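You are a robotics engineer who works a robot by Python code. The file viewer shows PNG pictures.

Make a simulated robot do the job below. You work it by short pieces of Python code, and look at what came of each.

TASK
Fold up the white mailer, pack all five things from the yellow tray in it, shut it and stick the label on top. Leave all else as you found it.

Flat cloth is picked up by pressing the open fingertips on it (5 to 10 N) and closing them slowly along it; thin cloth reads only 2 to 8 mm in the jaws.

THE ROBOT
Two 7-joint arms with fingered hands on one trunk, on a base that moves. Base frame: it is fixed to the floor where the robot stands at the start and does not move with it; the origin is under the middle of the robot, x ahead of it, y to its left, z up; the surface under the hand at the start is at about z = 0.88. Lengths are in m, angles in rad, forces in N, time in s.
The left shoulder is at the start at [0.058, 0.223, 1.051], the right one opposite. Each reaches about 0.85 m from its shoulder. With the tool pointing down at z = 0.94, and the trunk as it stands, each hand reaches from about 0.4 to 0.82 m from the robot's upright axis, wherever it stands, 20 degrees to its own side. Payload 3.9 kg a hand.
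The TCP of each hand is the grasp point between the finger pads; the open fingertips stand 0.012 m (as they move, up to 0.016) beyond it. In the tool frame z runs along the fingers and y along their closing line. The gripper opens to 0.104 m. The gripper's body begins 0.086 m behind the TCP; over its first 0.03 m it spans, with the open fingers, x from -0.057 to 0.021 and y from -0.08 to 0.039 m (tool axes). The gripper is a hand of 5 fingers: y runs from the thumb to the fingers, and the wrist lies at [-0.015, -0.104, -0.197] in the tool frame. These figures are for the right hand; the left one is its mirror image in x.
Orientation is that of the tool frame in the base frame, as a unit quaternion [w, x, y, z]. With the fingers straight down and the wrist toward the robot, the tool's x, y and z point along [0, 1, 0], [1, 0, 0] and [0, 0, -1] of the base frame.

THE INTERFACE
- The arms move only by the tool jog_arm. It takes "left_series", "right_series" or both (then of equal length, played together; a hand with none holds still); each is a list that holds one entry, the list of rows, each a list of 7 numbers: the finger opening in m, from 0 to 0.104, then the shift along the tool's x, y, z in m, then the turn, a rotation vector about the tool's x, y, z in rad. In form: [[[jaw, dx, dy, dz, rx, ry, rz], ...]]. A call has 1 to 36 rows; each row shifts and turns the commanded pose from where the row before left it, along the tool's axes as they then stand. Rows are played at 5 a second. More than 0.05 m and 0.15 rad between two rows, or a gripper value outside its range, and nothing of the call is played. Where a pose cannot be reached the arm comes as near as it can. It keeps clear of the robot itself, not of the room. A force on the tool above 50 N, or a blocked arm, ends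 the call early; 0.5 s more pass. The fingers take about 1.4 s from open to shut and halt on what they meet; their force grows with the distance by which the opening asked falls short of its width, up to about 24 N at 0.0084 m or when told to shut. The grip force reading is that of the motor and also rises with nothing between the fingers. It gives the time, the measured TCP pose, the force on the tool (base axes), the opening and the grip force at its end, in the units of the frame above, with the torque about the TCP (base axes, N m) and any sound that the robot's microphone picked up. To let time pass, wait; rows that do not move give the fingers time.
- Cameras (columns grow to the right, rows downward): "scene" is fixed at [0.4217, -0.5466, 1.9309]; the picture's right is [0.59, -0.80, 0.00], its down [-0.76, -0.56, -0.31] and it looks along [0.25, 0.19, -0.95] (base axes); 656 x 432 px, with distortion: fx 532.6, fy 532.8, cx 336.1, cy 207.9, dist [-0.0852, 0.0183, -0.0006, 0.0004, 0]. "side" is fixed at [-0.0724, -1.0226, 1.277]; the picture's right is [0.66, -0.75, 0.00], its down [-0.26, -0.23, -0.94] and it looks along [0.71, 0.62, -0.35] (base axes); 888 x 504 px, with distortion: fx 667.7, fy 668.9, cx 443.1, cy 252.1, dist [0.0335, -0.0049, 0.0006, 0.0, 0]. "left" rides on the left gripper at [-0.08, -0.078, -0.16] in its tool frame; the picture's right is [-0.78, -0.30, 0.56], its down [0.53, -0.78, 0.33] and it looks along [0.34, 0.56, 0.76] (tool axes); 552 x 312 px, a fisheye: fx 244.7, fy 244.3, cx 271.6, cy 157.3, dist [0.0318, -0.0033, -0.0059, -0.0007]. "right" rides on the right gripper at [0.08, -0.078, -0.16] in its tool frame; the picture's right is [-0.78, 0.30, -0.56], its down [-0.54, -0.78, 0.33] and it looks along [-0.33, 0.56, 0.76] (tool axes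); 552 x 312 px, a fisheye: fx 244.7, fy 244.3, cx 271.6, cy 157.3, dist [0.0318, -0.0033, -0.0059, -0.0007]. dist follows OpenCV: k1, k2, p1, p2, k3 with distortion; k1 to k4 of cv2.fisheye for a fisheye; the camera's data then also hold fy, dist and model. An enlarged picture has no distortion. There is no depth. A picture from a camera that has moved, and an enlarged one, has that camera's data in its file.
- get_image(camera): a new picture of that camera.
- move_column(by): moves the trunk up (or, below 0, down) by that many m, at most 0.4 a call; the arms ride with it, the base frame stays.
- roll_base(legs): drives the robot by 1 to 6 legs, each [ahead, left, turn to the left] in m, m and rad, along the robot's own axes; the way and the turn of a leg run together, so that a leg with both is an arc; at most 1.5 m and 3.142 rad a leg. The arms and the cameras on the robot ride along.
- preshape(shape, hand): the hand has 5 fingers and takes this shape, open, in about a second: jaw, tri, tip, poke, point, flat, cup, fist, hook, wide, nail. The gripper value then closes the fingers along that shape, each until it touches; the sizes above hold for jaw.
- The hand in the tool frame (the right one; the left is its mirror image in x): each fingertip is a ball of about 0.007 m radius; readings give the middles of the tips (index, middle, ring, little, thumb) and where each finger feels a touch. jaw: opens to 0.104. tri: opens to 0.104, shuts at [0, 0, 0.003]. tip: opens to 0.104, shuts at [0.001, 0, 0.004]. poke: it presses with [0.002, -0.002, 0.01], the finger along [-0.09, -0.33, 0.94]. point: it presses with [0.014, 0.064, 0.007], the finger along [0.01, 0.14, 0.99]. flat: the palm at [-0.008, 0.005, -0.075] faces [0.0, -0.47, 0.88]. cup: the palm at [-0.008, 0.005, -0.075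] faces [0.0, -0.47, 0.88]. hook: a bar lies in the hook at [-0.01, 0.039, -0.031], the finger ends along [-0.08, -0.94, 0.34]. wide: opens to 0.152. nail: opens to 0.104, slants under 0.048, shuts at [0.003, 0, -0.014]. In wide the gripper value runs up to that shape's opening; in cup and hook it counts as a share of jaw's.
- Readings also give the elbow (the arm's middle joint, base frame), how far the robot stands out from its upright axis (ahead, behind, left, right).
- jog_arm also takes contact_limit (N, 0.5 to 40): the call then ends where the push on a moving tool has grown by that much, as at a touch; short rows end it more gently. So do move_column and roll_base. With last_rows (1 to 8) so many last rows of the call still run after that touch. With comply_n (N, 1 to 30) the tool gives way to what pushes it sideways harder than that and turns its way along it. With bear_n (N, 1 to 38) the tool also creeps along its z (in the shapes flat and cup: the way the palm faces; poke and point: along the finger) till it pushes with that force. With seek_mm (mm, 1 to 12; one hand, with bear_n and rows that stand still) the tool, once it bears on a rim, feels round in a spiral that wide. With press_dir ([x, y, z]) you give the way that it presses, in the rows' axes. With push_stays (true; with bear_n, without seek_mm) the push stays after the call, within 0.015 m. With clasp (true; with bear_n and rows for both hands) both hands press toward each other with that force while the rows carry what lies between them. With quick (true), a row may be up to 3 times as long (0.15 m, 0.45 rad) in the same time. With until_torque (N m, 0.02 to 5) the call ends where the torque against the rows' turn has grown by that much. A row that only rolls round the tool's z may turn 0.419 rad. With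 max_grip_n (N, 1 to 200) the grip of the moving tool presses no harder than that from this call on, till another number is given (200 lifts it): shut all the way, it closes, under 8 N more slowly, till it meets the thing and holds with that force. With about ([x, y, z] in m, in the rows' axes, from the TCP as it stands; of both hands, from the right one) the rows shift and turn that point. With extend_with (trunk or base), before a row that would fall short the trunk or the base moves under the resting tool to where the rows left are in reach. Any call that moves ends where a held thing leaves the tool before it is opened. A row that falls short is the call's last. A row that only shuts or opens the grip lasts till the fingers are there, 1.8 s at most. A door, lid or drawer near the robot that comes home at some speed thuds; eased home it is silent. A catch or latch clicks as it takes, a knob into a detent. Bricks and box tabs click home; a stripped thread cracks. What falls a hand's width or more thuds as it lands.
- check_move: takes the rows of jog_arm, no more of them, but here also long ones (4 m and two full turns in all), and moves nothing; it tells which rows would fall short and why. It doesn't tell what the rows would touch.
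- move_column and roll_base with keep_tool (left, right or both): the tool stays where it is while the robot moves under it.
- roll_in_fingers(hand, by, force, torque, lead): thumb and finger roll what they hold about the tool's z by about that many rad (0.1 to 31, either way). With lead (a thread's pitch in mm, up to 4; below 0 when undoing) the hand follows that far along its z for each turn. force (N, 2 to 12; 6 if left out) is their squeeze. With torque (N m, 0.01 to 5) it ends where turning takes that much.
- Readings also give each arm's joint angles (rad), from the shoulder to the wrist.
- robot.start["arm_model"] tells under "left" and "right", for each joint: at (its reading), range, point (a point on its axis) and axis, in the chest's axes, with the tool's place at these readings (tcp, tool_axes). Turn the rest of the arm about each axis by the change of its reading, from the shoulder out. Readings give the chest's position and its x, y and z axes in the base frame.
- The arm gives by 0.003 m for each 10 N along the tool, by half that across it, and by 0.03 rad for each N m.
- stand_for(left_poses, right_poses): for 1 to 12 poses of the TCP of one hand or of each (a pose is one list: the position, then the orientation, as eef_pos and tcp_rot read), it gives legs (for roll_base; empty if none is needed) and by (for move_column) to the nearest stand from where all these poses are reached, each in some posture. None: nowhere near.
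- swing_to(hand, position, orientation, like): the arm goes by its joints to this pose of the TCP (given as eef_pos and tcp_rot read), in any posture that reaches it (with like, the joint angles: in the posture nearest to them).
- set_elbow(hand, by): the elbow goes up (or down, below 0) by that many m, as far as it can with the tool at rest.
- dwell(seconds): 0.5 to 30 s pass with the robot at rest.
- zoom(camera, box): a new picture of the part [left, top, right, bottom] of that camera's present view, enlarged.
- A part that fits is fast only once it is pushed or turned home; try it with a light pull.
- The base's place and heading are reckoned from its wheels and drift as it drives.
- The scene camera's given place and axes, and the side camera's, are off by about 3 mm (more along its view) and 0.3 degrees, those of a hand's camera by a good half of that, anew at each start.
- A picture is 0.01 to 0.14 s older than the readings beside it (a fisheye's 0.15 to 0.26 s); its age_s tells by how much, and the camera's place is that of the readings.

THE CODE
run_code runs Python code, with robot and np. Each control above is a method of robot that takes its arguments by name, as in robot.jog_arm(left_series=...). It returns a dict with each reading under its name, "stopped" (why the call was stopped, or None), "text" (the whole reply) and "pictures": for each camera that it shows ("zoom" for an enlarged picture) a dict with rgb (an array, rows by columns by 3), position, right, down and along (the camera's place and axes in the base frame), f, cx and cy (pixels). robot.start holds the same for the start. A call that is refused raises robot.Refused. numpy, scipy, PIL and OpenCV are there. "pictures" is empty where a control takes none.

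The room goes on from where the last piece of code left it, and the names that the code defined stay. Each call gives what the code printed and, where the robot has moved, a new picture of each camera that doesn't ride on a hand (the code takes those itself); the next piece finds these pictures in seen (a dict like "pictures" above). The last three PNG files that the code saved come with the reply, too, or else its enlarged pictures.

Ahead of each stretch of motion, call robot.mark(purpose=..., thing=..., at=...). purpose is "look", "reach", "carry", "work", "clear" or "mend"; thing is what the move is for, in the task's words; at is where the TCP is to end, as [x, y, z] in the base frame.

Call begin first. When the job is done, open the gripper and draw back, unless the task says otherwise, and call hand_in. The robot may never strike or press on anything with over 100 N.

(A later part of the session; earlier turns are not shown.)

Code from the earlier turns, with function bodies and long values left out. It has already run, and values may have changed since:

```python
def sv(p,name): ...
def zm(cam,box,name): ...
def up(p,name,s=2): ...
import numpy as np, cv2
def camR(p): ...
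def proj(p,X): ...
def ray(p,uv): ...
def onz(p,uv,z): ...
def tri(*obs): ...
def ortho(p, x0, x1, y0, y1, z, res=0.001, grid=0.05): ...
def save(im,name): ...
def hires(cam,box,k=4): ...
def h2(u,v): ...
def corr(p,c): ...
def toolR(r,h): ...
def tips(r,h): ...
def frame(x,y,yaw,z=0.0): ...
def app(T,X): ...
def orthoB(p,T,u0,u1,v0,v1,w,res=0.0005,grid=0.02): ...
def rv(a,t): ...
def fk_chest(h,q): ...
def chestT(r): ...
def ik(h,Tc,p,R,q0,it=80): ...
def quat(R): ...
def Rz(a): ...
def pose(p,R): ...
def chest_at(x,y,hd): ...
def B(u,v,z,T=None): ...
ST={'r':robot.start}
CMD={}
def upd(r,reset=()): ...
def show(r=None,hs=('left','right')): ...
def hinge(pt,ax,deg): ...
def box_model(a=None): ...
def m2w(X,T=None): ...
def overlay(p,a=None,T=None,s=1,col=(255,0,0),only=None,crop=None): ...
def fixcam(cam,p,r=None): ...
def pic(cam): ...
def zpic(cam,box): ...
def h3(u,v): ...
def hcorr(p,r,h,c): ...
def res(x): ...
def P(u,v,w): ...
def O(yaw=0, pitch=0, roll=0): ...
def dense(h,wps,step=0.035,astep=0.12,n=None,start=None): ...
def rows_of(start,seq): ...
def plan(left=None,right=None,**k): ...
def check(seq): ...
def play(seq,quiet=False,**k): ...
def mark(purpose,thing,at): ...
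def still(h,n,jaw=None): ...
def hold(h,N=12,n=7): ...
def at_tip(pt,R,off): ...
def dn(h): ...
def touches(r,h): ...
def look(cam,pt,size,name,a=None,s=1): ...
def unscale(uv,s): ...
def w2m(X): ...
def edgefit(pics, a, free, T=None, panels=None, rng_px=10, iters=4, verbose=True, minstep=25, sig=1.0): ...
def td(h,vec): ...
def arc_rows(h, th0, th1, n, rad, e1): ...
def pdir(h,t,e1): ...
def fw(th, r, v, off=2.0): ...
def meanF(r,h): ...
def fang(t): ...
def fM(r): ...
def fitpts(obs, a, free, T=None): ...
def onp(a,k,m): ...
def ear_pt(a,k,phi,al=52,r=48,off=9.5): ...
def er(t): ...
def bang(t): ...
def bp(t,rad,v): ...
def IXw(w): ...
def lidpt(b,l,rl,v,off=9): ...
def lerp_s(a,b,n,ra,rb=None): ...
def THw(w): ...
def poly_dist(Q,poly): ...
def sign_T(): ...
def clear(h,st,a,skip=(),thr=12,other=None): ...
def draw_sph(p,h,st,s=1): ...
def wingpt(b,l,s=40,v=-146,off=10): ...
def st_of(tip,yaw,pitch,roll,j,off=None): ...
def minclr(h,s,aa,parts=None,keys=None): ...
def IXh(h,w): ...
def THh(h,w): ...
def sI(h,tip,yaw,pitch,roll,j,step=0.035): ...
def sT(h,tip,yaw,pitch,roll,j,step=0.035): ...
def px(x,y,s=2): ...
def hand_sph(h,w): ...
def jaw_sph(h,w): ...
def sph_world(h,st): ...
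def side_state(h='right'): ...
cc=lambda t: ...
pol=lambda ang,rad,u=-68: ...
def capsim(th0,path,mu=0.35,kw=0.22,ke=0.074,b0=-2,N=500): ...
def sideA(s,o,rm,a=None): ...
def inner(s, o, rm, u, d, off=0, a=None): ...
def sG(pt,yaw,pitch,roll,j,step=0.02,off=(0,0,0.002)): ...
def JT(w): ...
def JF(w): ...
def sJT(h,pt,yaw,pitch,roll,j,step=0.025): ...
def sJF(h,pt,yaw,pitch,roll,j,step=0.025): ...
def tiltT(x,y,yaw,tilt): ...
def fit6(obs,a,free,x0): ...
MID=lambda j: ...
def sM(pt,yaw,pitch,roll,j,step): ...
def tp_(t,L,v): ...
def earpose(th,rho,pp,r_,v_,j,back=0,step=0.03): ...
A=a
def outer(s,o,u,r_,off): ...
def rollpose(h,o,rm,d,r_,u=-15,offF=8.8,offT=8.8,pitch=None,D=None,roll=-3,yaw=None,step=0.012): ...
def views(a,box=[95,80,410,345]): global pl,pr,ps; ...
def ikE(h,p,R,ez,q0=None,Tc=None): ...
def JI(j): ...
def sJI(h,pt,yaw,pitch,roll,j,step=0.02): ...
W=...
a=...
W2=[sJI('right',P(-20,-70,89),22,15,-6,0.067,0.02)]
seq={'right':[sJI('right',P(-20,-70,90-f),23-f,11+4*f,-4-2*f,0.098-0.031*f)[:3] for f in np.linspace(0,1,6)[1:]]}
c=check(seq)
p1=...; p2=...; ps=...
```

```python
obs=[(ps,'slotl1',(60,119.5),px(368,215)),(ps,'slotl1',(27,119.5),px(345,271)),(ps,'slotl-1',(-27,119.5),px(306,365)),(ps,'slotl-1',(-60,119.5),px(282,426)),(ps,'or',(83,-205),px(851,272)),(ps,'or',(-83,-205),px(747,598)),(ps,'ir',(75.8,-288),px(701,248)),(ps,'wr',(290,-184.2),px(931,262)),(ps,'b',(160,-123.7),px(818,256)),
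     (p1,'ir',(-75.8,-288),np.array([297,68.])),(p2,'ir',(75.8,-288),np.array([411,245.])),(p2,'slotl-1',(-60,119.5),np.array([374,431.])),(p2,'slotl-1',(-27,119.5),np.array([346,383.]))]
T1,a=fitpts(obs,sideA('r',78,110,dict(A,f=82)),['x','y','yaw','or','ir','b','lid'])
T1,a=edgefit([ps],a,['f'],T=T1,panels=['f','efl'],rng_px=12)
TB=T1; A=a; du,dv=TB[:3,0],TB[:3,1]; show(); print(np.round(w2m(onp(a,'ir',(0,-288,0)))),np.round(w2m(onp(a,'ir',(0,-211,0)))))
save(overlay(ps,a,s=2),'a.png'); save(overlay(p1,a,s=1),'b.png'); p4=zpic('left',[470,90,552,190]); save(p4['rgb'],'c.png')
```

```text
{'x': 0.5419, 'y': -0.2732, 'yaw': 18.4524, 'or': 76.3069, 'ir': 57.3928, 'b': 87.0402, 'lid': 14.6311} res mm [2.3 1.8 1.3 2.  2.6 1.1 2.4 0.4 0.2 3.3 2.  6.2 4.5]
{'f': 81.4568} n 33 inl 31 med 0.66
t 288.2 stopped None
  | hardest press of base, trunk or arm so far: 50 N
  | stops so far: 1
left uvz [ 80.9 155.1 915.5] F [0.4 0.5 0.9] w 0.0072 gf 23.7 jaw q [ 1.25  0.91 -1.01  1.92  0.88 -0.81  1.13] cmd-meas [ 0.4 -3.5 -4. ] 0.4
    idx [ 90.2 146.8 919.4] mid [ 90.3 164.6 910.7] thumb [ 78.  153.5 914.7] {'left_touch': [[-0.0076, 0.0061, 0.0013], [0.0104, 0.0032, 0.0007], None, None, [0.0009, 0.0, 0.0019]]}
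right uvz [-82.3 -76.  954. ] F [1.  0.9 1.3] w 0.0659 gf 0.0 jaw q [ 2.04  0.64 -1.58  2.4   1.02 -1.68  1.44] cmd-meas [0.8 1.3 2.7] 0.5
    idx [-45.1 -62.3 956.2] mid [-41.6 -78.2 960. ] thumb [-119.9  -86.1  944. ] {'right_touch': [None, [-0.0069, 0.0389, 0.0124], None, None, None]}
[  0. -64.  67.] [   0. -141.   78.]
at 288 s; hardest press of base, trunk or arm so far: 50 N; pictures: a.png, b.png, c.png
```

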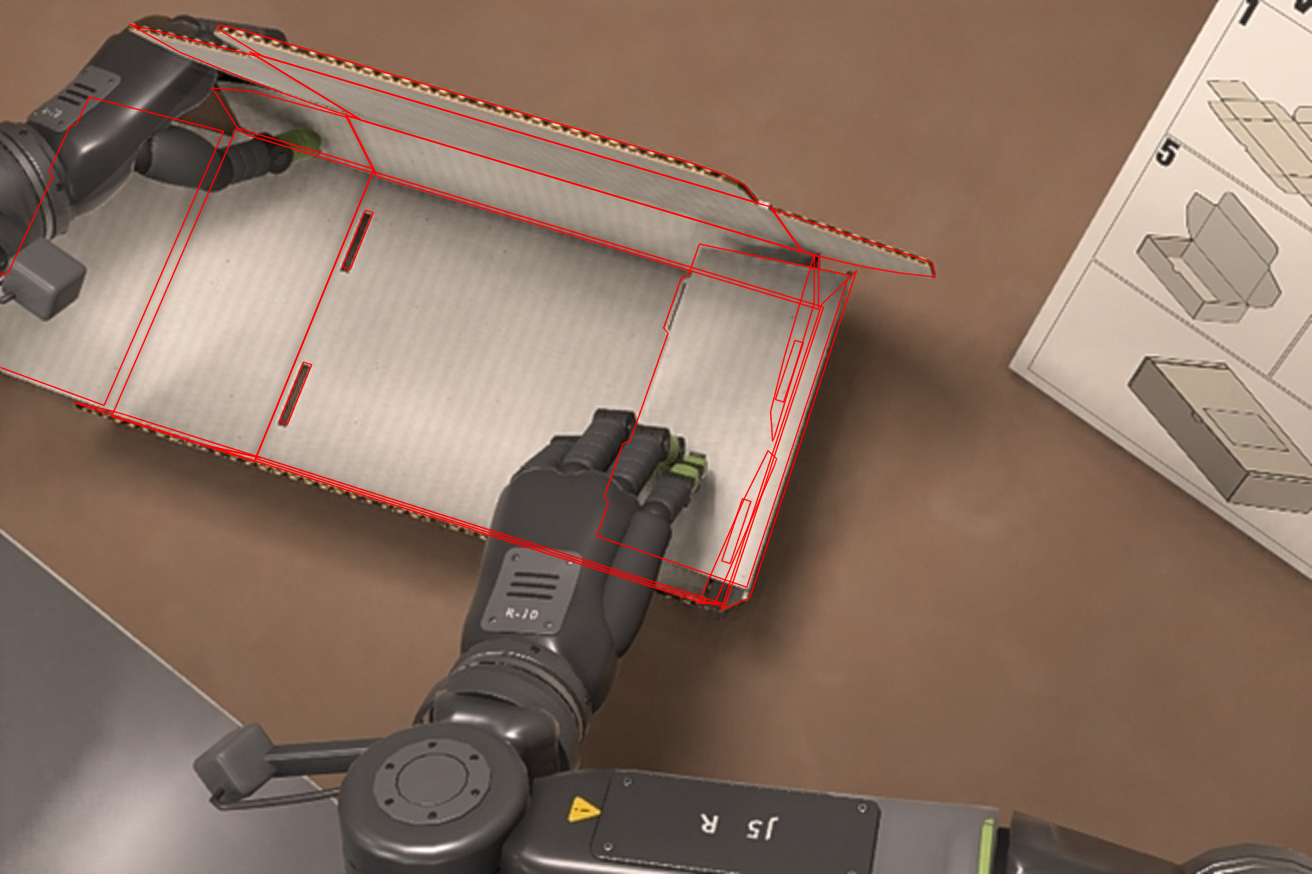

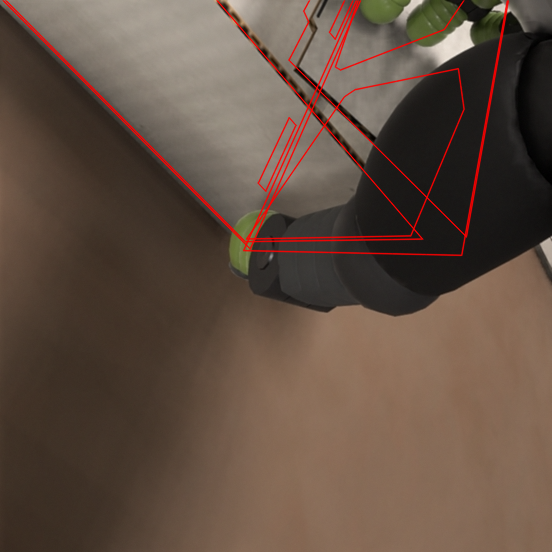

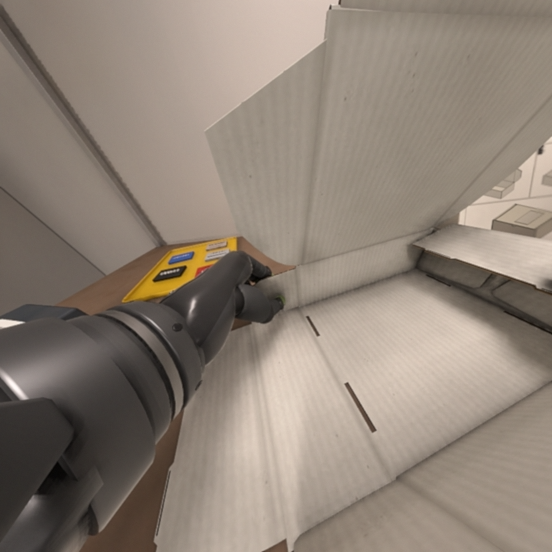

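```python
def JM(j): return np.array([-0.011,j/2+0.007,0.004])
def sJM(h,pt,yaw,pitch,roll,j,step=0.02): R=O(yaw,pitch,roll); return [at_tip(pt,R,JM(j)*[1 if h=='right' else -1,1,1]),R,j,step]
upd(ST['r'],['right']); CMD['right'][2]=0.066
Aj=dict(A,efr=90)
W=[sJM('right',P(-40,-85,78.5),28,10,-10,0.078),sJM('right',P(-38,-88,78),55,11,-5,0.086),sJM('right',P(-35,-88,77),78,16,-3,0.078),sJM('right',P(-33,-87,75),89,20,-2,0.064)]
seq=plan(right=W,astep=0.13)
for s in seq['right']: print(np.round(w2m(s[0]+s[1]@JT(s[2]))),round(s[2],3),clear('right',s,Aj,thr=8))
c=check(seq)
if 'every row' in c['text']:
    mark('work','white mailer: roll the right inner wall in',W[-1][0])
    r=play(seq); print(r['right_elbow'],touches(r,'right')); r=robot.dwell(seconds=0.5); upd(r)
    views(A); p2=zpic('left',[440,70,552,240]); save(p2['rgb'],'c.png')
```

```text
[-124. -102.   61.] 0.072 [('fing', 'ir', -1)]
[-125. -117.   62.] 0.077 [('fing', 'ir', -1)]
[-123. -130.   61.] 0.08 [('fing', 'ir', -2)]
[-119. -143.   61.] 0.082 [('fing', 'ir', -2)]
[-112. -154.   60.] 0.084 [('fing', 'ir', -3)]
[-104. -162.   59.] 0.086 [('fing', 'ir', -2)]
[ -92. -166.   57.] 0.084 [('fing', 'ir', -2)]
[ -80. -170.   55.] 0.081 [('fing', 'ir', -3)]
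[ -68. -172.   53.] 0.079 [('fing', 'ir', -3)]
[ -57. -170.   51.] 0.072 [('fing', 'ir', -4)]
[ -45. -161.   49.] 0.064 [('fing', 'ir', -5)]
11 rows; every row is in reach
right fingertips at the last pose, as now bent (base frame): [[0.522, -0.371, 0.956], [0.538, -0.366, 0.957], [0.554, -0.361, 0.96], [0.568, -0.359, 0.973], [0.55, -0.44, 0.93]]
t 291.1 stopped None
  | right joints allow a turn about the tool's z of: [4.014, -2.443]
  | hardest press of base, trunk or arm so far: 50 N
  | stops so far: 1
right uvz [ -43.9 -123.9  947.9] F [0.2 0.7 3.8] w 0.0622 gf 0.1 jaw q [ 1.68  1.06 -1.37  1.79  2.34 -1.04 -0.97] cmd-meas [-0.9 -0.8 -0.8] 0.7
    idx [-49.4 -86.1 957.9] mid [-32.7 -87.5 957.2] thumb [ -44.2 -160.7  931.7] {'right_touch': [[0.0061, 0.0339, 0.0087], [-0.0083, 0.0366, 0.0119], None, None, None]}
[0.4322, -0.8149, 1.0513] {'idx': [-49.1, -89.0, 69.5], 'mid': [-34.6, -85.7, 67.8]}
at 292 s; hardest press of base, trunk or arm so far: 50 N; pictures: scene, side, a.png, b.png, c.png
```

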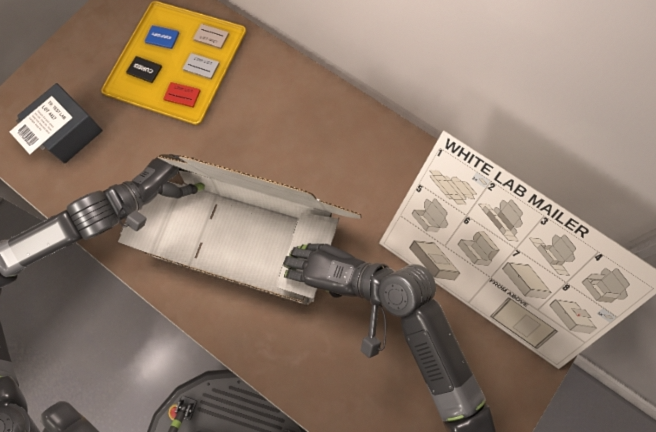

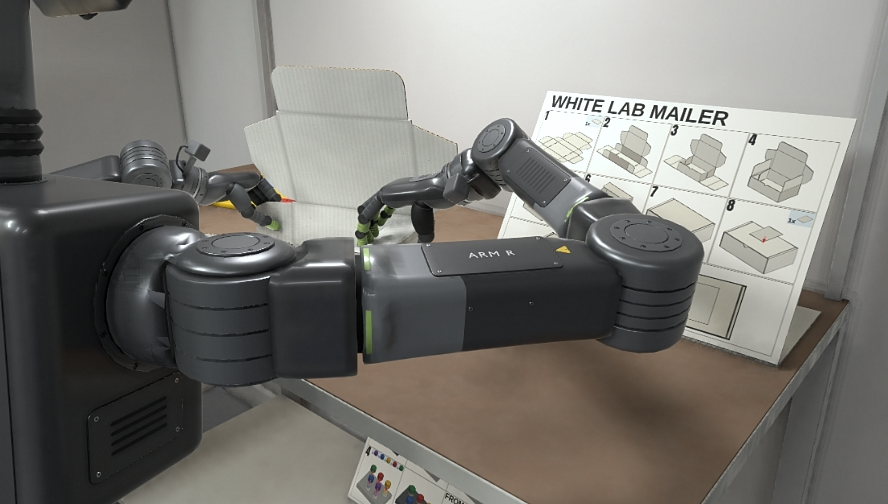

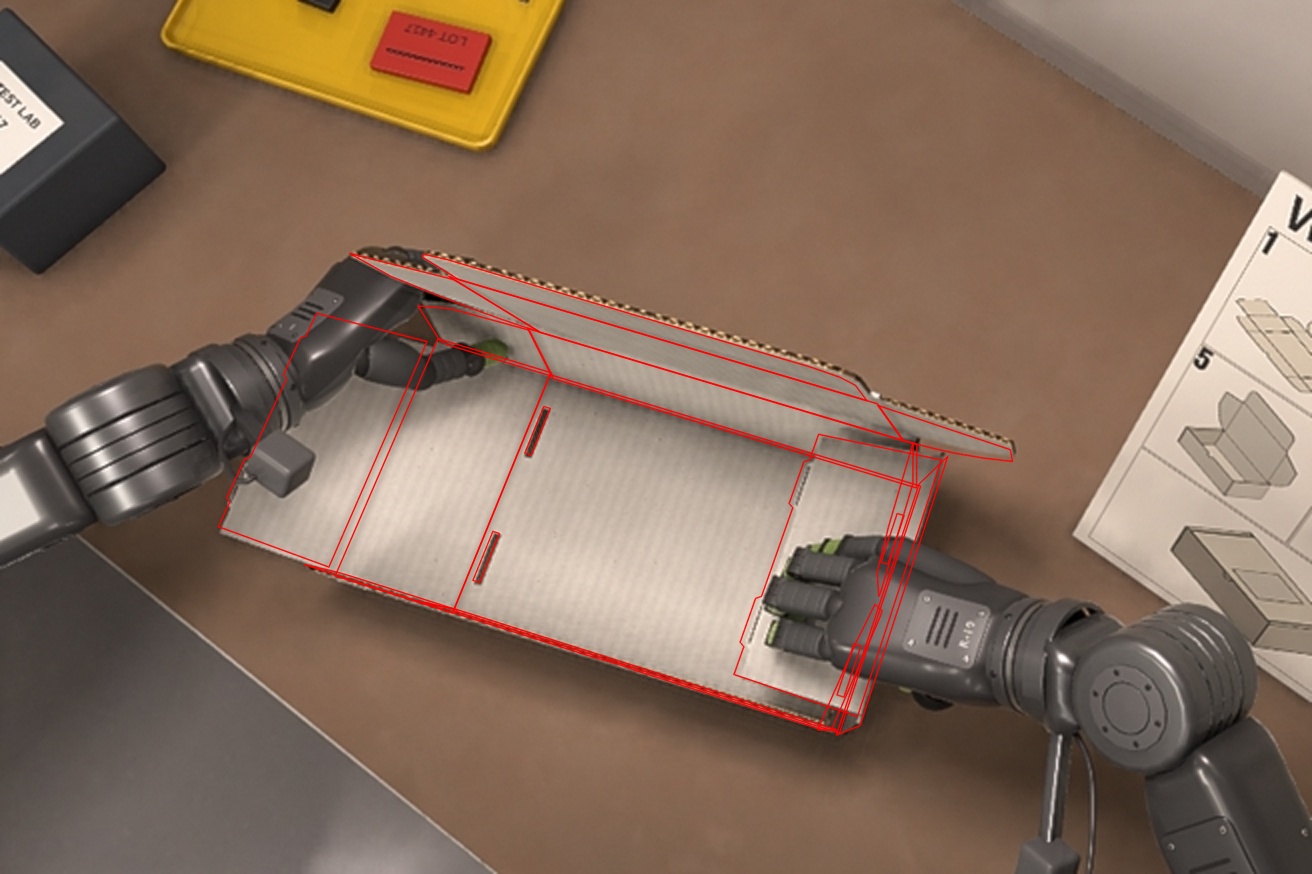

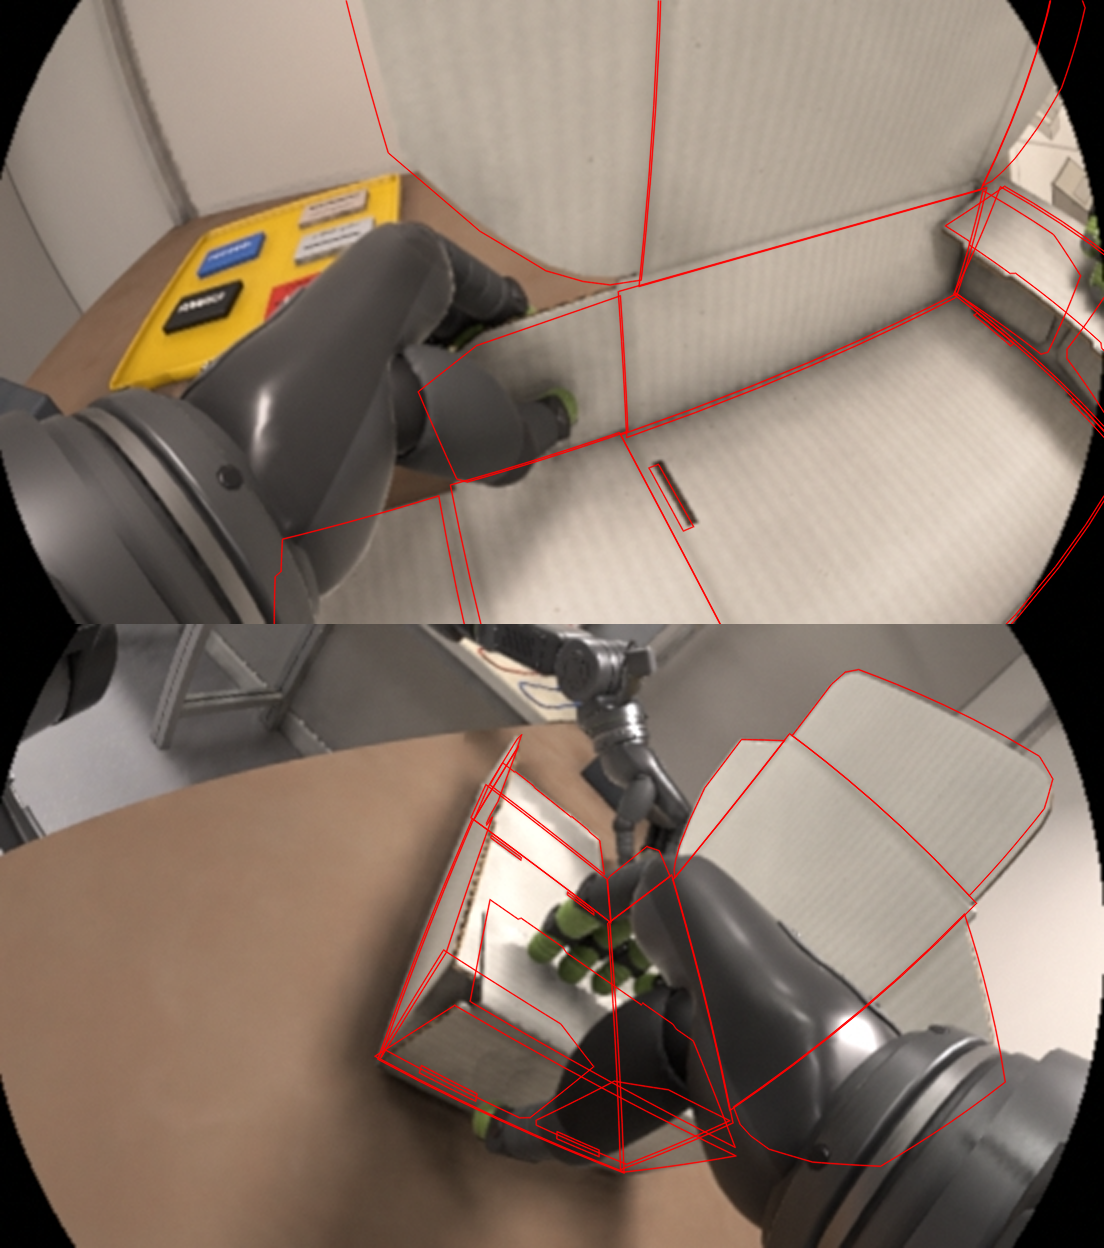

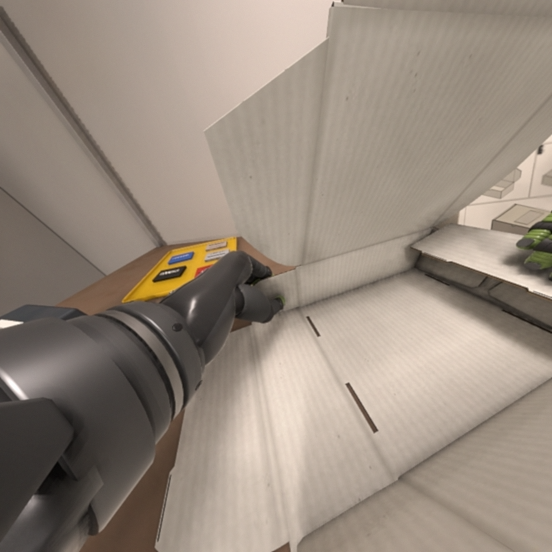

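```python
K=[rollpose('right',o,rm,d,r_,u=-38,step=0.007,roll=-2) for o,rm,d,r_ in [(80,119,53,48),(85,123,54,44),(88,134,55,37)]]
seq=plan(right=K); c=check(seq)
if 'every row' in c['text']:
    r=play(seq); print(r['right_elbow'],touches(r,'right')); r=robot.dwell(seconds=0.5); upd(r); show(r)
    p1=look('right',P(-75,-110,60),70,'a.png'); p2=zpic('left',[440,70,552,240]); save(p2['rgb'],'b.png'); ps=zpic('scene',[180,150,400,370]); save(overlay(ps,sideA('r',88,134,dict(A,f=88)),s=2),'c.png')
```

```text
5 rows; every row is in reach
right fingertips at the last pose, as now bent (base frame): [[0.519, -0.352, 0.932], [0.535, -0.348, 0.932], [0.551, -0.341, 0.937], [0.565, -0.338, 0.95], [0.548, -0.423, 0.915]]
t 293.0 stopped None
  | right joints allow a turn about the tool's z of: [4.014, -2.443]
  | hardest press of base, trunk or arm so far: 50 N
  | stops so far: 1
right uvz [ -42.2 -108.7  933.3] F [-1.5 -2.9 10.4] w 0.0474 gf 5.1 jaw q [ 1.72  0.98 -1.42  1.79  2.22 -1.06 -0.88] cmd-meas [ 1.1  1.9 -5.7] 0.4
    idx [-47.7 -76.5 937. ] mid [-31.6 -77.3 937.2] thumb [ -41.8 -135.8  923.8] {'right_touch': [[0.0053, 0.0278, 0.0074], [-0.0106, 0.0291, 0.01], [-0.0281, 0.0235, 0.0032], None, [0.001, -0.0248, 0.0043]]}
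[0.4482, -0.7911, 1.0548] {'idx': [-47.3, -79.9, 50.5], 'mid': [-31.3, -78.1, 48.9], 'ring': [-14.0, -85.3, 54.7], 'th': [-43.1, -131.7, 41.2]}
t 293.5 stopped None
  | hardest press of base, trunk or arm so far: 50 N
  | stops so far: 1
left uvz [ 80.7 153.4 916.5] F [-0.3  0.1  3.3] w 0.0062 gf 23.6 jaw q [ 1.24  0.9  -1.01  1.92  0.88 -0.8   1.13] cmd-meas [ 0.6 -1.8 -5. ] 0.5
    idx [ 89.3 146.1 920.4] mid [ 89.6 161.5 911.8] thumb [ 77.6 151.8 914.8] {'left_touch': [[-0.0066, 0.0057, 0.0022], [0.0104, 0.0027, 0.0], None, None, [-0.0002, 0.0006, 0.0016]]}
right uvz [ -42.  -108.2  932.9] F [-1.1 -2.4  8.7] w 0.0477 gf 1.6 jaw q [ 1.72  0.98 -1.42  1.79  2.22 -1.06 -0.88] cmd-meas [ 0.8  1.5 -5.3] 0.4
    idx [-47.5 -76.1 936.6] mid [-31.4 -76.8 936.8] thumb [ -42.1 -136.6  923. ] {'right_touch': [[0.006, 0.028, 0.0066], [-0.0097, 0.0286, 0.0099], [-0.028, 0.0242, 0.004], None, [0.0019, -0.0234, 0.0045]]}
at 293 s; hardest press of base, trunk or arm so far: 50 N; pictures: scene, side, a.png, b.png, c.png
```

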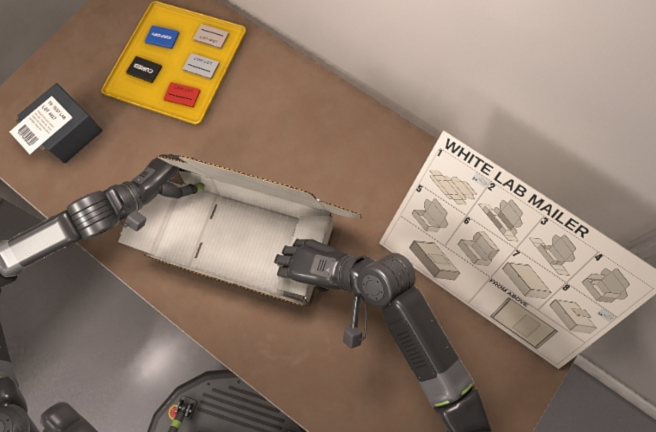

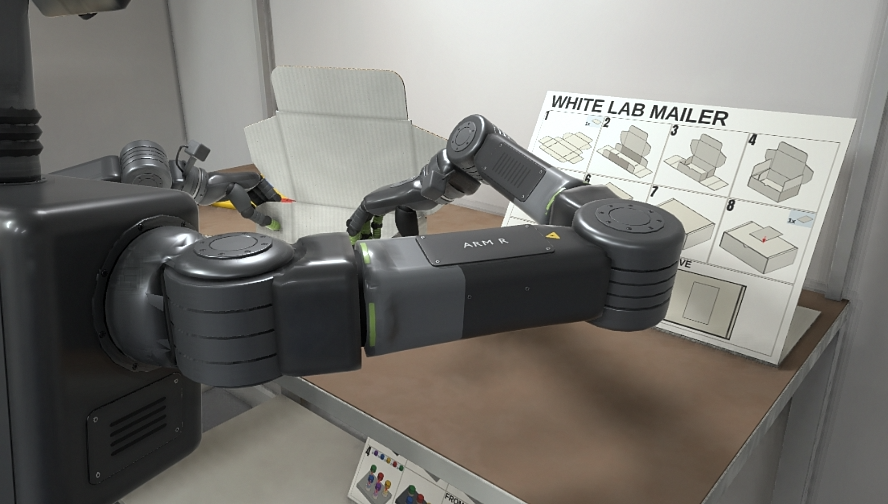

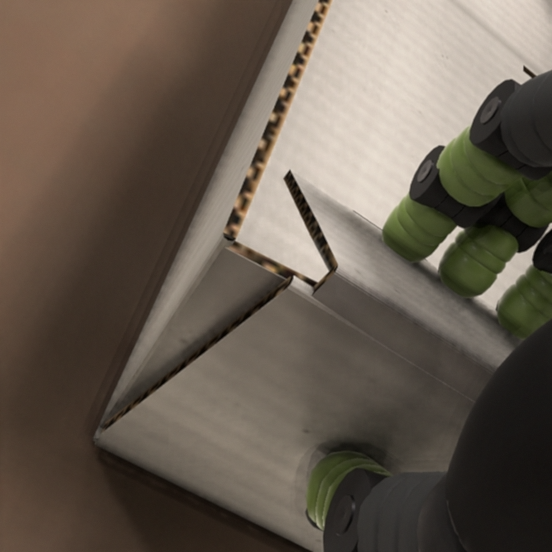

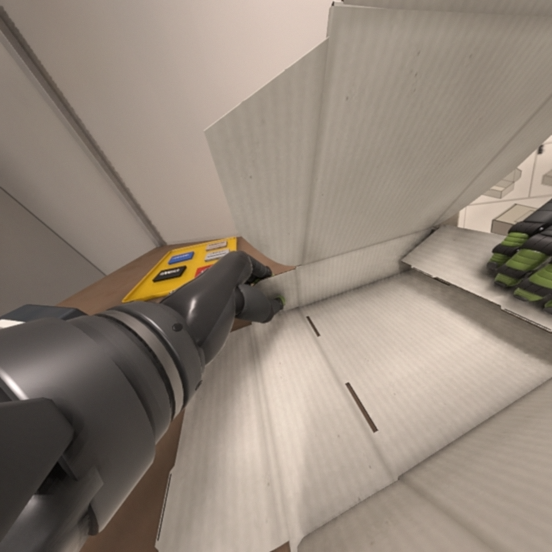

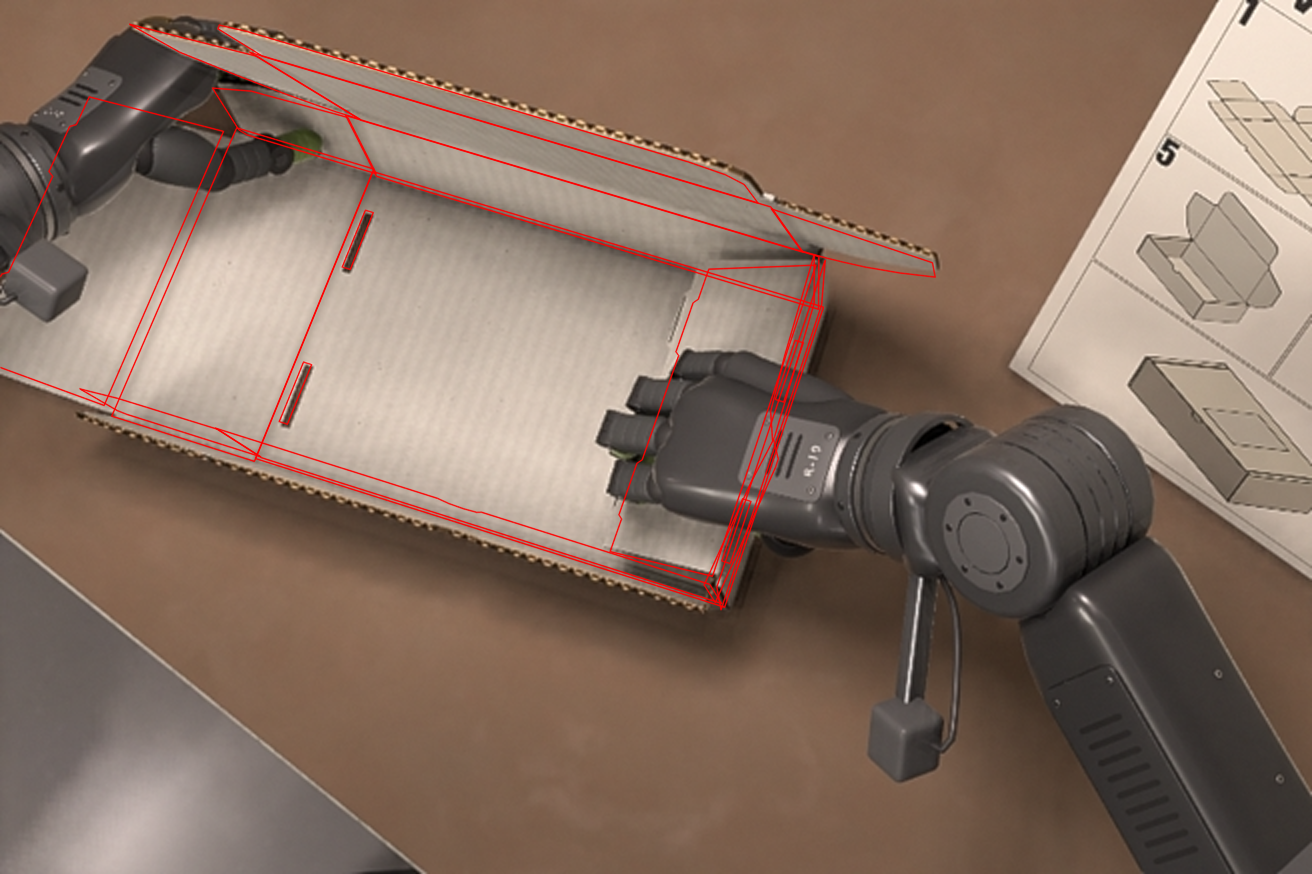

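```python
p5=look('right',P(-82,-122,76),16,'a.png')
p6=look('scene',P(-84,-120,76),13,'b.png')
p7=look('scene',P(82,-120,76),13,'c.png')
```

```text
at 293 s; hardest press of base, trunk or arm so far: 50 N; pictures: a.png, b.png, c.png
```

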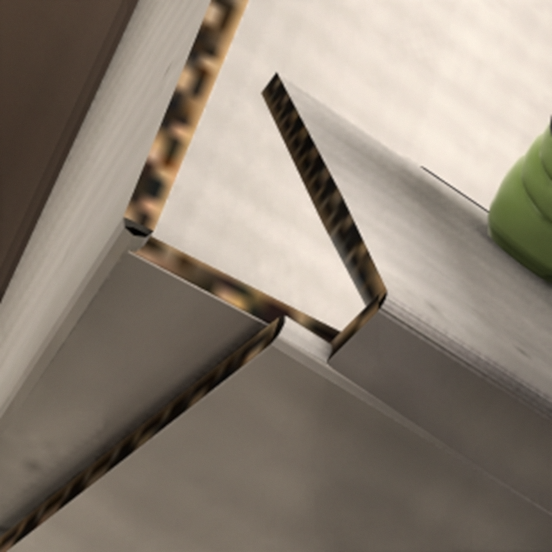

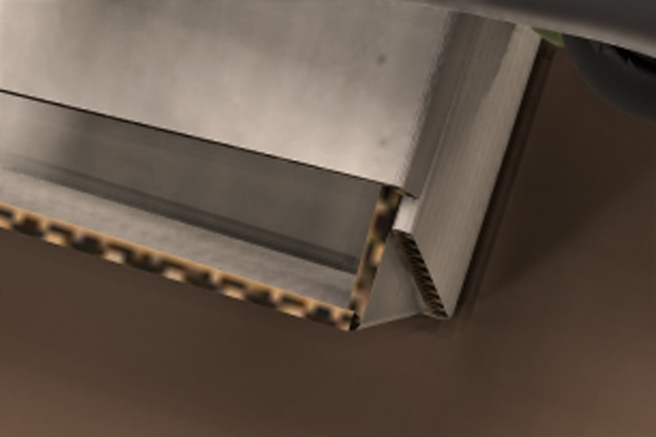

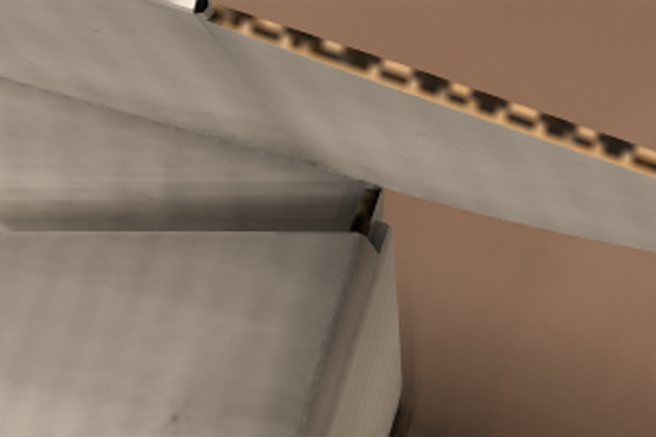

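```python
import inspect
import dis
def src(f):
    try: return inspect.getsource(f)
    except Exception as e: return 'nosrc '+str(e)
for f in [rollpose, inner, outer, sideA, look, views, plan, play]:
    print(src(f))
ps={}
for c in ['scene','side','left','right']:
    r=robot.get_image(camera=c)
    ps[c]=r['pictures'][c]
from PIL import Image
def up(im,s): 
    return Image.fromarray(im).resize((int(im.shape[1]*s),int(im.shape[0]*s)),Image.LANCZOS)
up(ps['scene']['rgb'],2).save('/tmp/a_scene.png')
up(ps['right']['rgb'],2).save('/tmp/a_right.png')
up(ps['left']['rgb'],2).save('/tmp/a_left.png')
```

```text
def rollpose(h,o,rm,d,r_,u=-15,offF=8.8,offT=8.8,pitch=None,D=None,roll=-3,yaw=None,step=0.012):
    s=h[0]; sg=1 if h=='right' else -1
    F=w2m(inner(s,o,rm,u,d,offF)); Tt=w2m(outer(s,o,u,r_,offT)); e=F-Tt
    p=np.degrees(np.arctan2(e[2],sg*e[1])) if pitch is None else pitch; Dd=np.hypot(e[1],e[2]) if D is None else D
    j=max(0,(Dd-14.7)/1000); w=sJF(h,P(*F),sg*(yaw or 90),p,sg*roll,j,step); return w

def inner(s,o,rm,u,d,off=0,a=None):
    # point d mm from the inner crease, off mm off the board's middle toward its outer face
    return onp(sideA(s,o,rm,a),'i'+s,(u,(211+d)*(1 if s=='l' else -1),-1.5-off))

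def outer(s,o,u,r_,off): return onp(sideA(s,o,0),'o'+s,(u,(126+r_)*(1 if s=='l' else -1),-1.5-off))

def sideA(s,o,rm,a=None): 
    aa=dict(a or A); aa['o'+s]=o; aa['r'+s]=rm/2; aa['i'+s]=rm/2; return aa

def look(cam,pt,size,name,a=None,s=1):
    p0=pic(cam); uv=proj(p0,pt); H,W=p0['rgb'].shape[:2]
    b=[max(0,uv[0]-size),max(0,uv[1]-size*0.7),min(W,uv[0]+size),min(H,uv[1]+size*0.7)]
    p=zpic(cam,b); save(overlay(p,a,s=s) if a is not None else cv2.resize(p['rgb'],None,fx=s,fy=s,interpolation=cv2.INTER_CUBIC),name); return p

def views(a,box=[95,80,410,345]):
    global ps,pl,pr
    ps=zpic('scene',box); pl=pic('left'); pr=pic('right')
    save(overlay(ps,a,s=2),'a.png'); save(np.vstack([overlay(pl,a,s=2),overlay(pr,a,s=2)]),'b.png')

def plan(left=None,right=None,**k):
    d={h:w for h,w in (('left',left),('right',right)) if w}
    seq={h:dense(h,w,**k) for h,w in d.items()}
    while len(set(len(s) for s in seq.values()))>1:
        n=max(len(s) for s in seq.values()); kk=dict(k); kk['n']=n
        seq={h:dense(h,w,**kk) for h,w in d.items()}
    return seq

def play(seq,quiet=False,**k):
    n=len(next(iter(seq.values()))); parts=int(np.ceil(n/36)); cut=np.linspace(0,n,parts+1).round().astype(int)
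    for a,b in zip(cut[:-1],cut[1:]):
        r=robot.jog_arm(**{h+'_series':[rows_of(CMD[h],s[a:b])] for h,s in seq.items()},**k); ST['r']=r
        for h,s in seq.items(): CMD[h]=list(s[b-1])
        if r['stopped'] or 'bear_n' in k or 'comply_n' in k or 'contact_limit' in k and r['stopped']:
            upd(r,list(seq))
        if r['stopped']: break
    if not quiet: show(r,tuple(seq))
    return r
at 293 s; hardest press of base, trunk or arm so far: 50 N; pictures: a_scene.png, a_right.png, a_left.png
```

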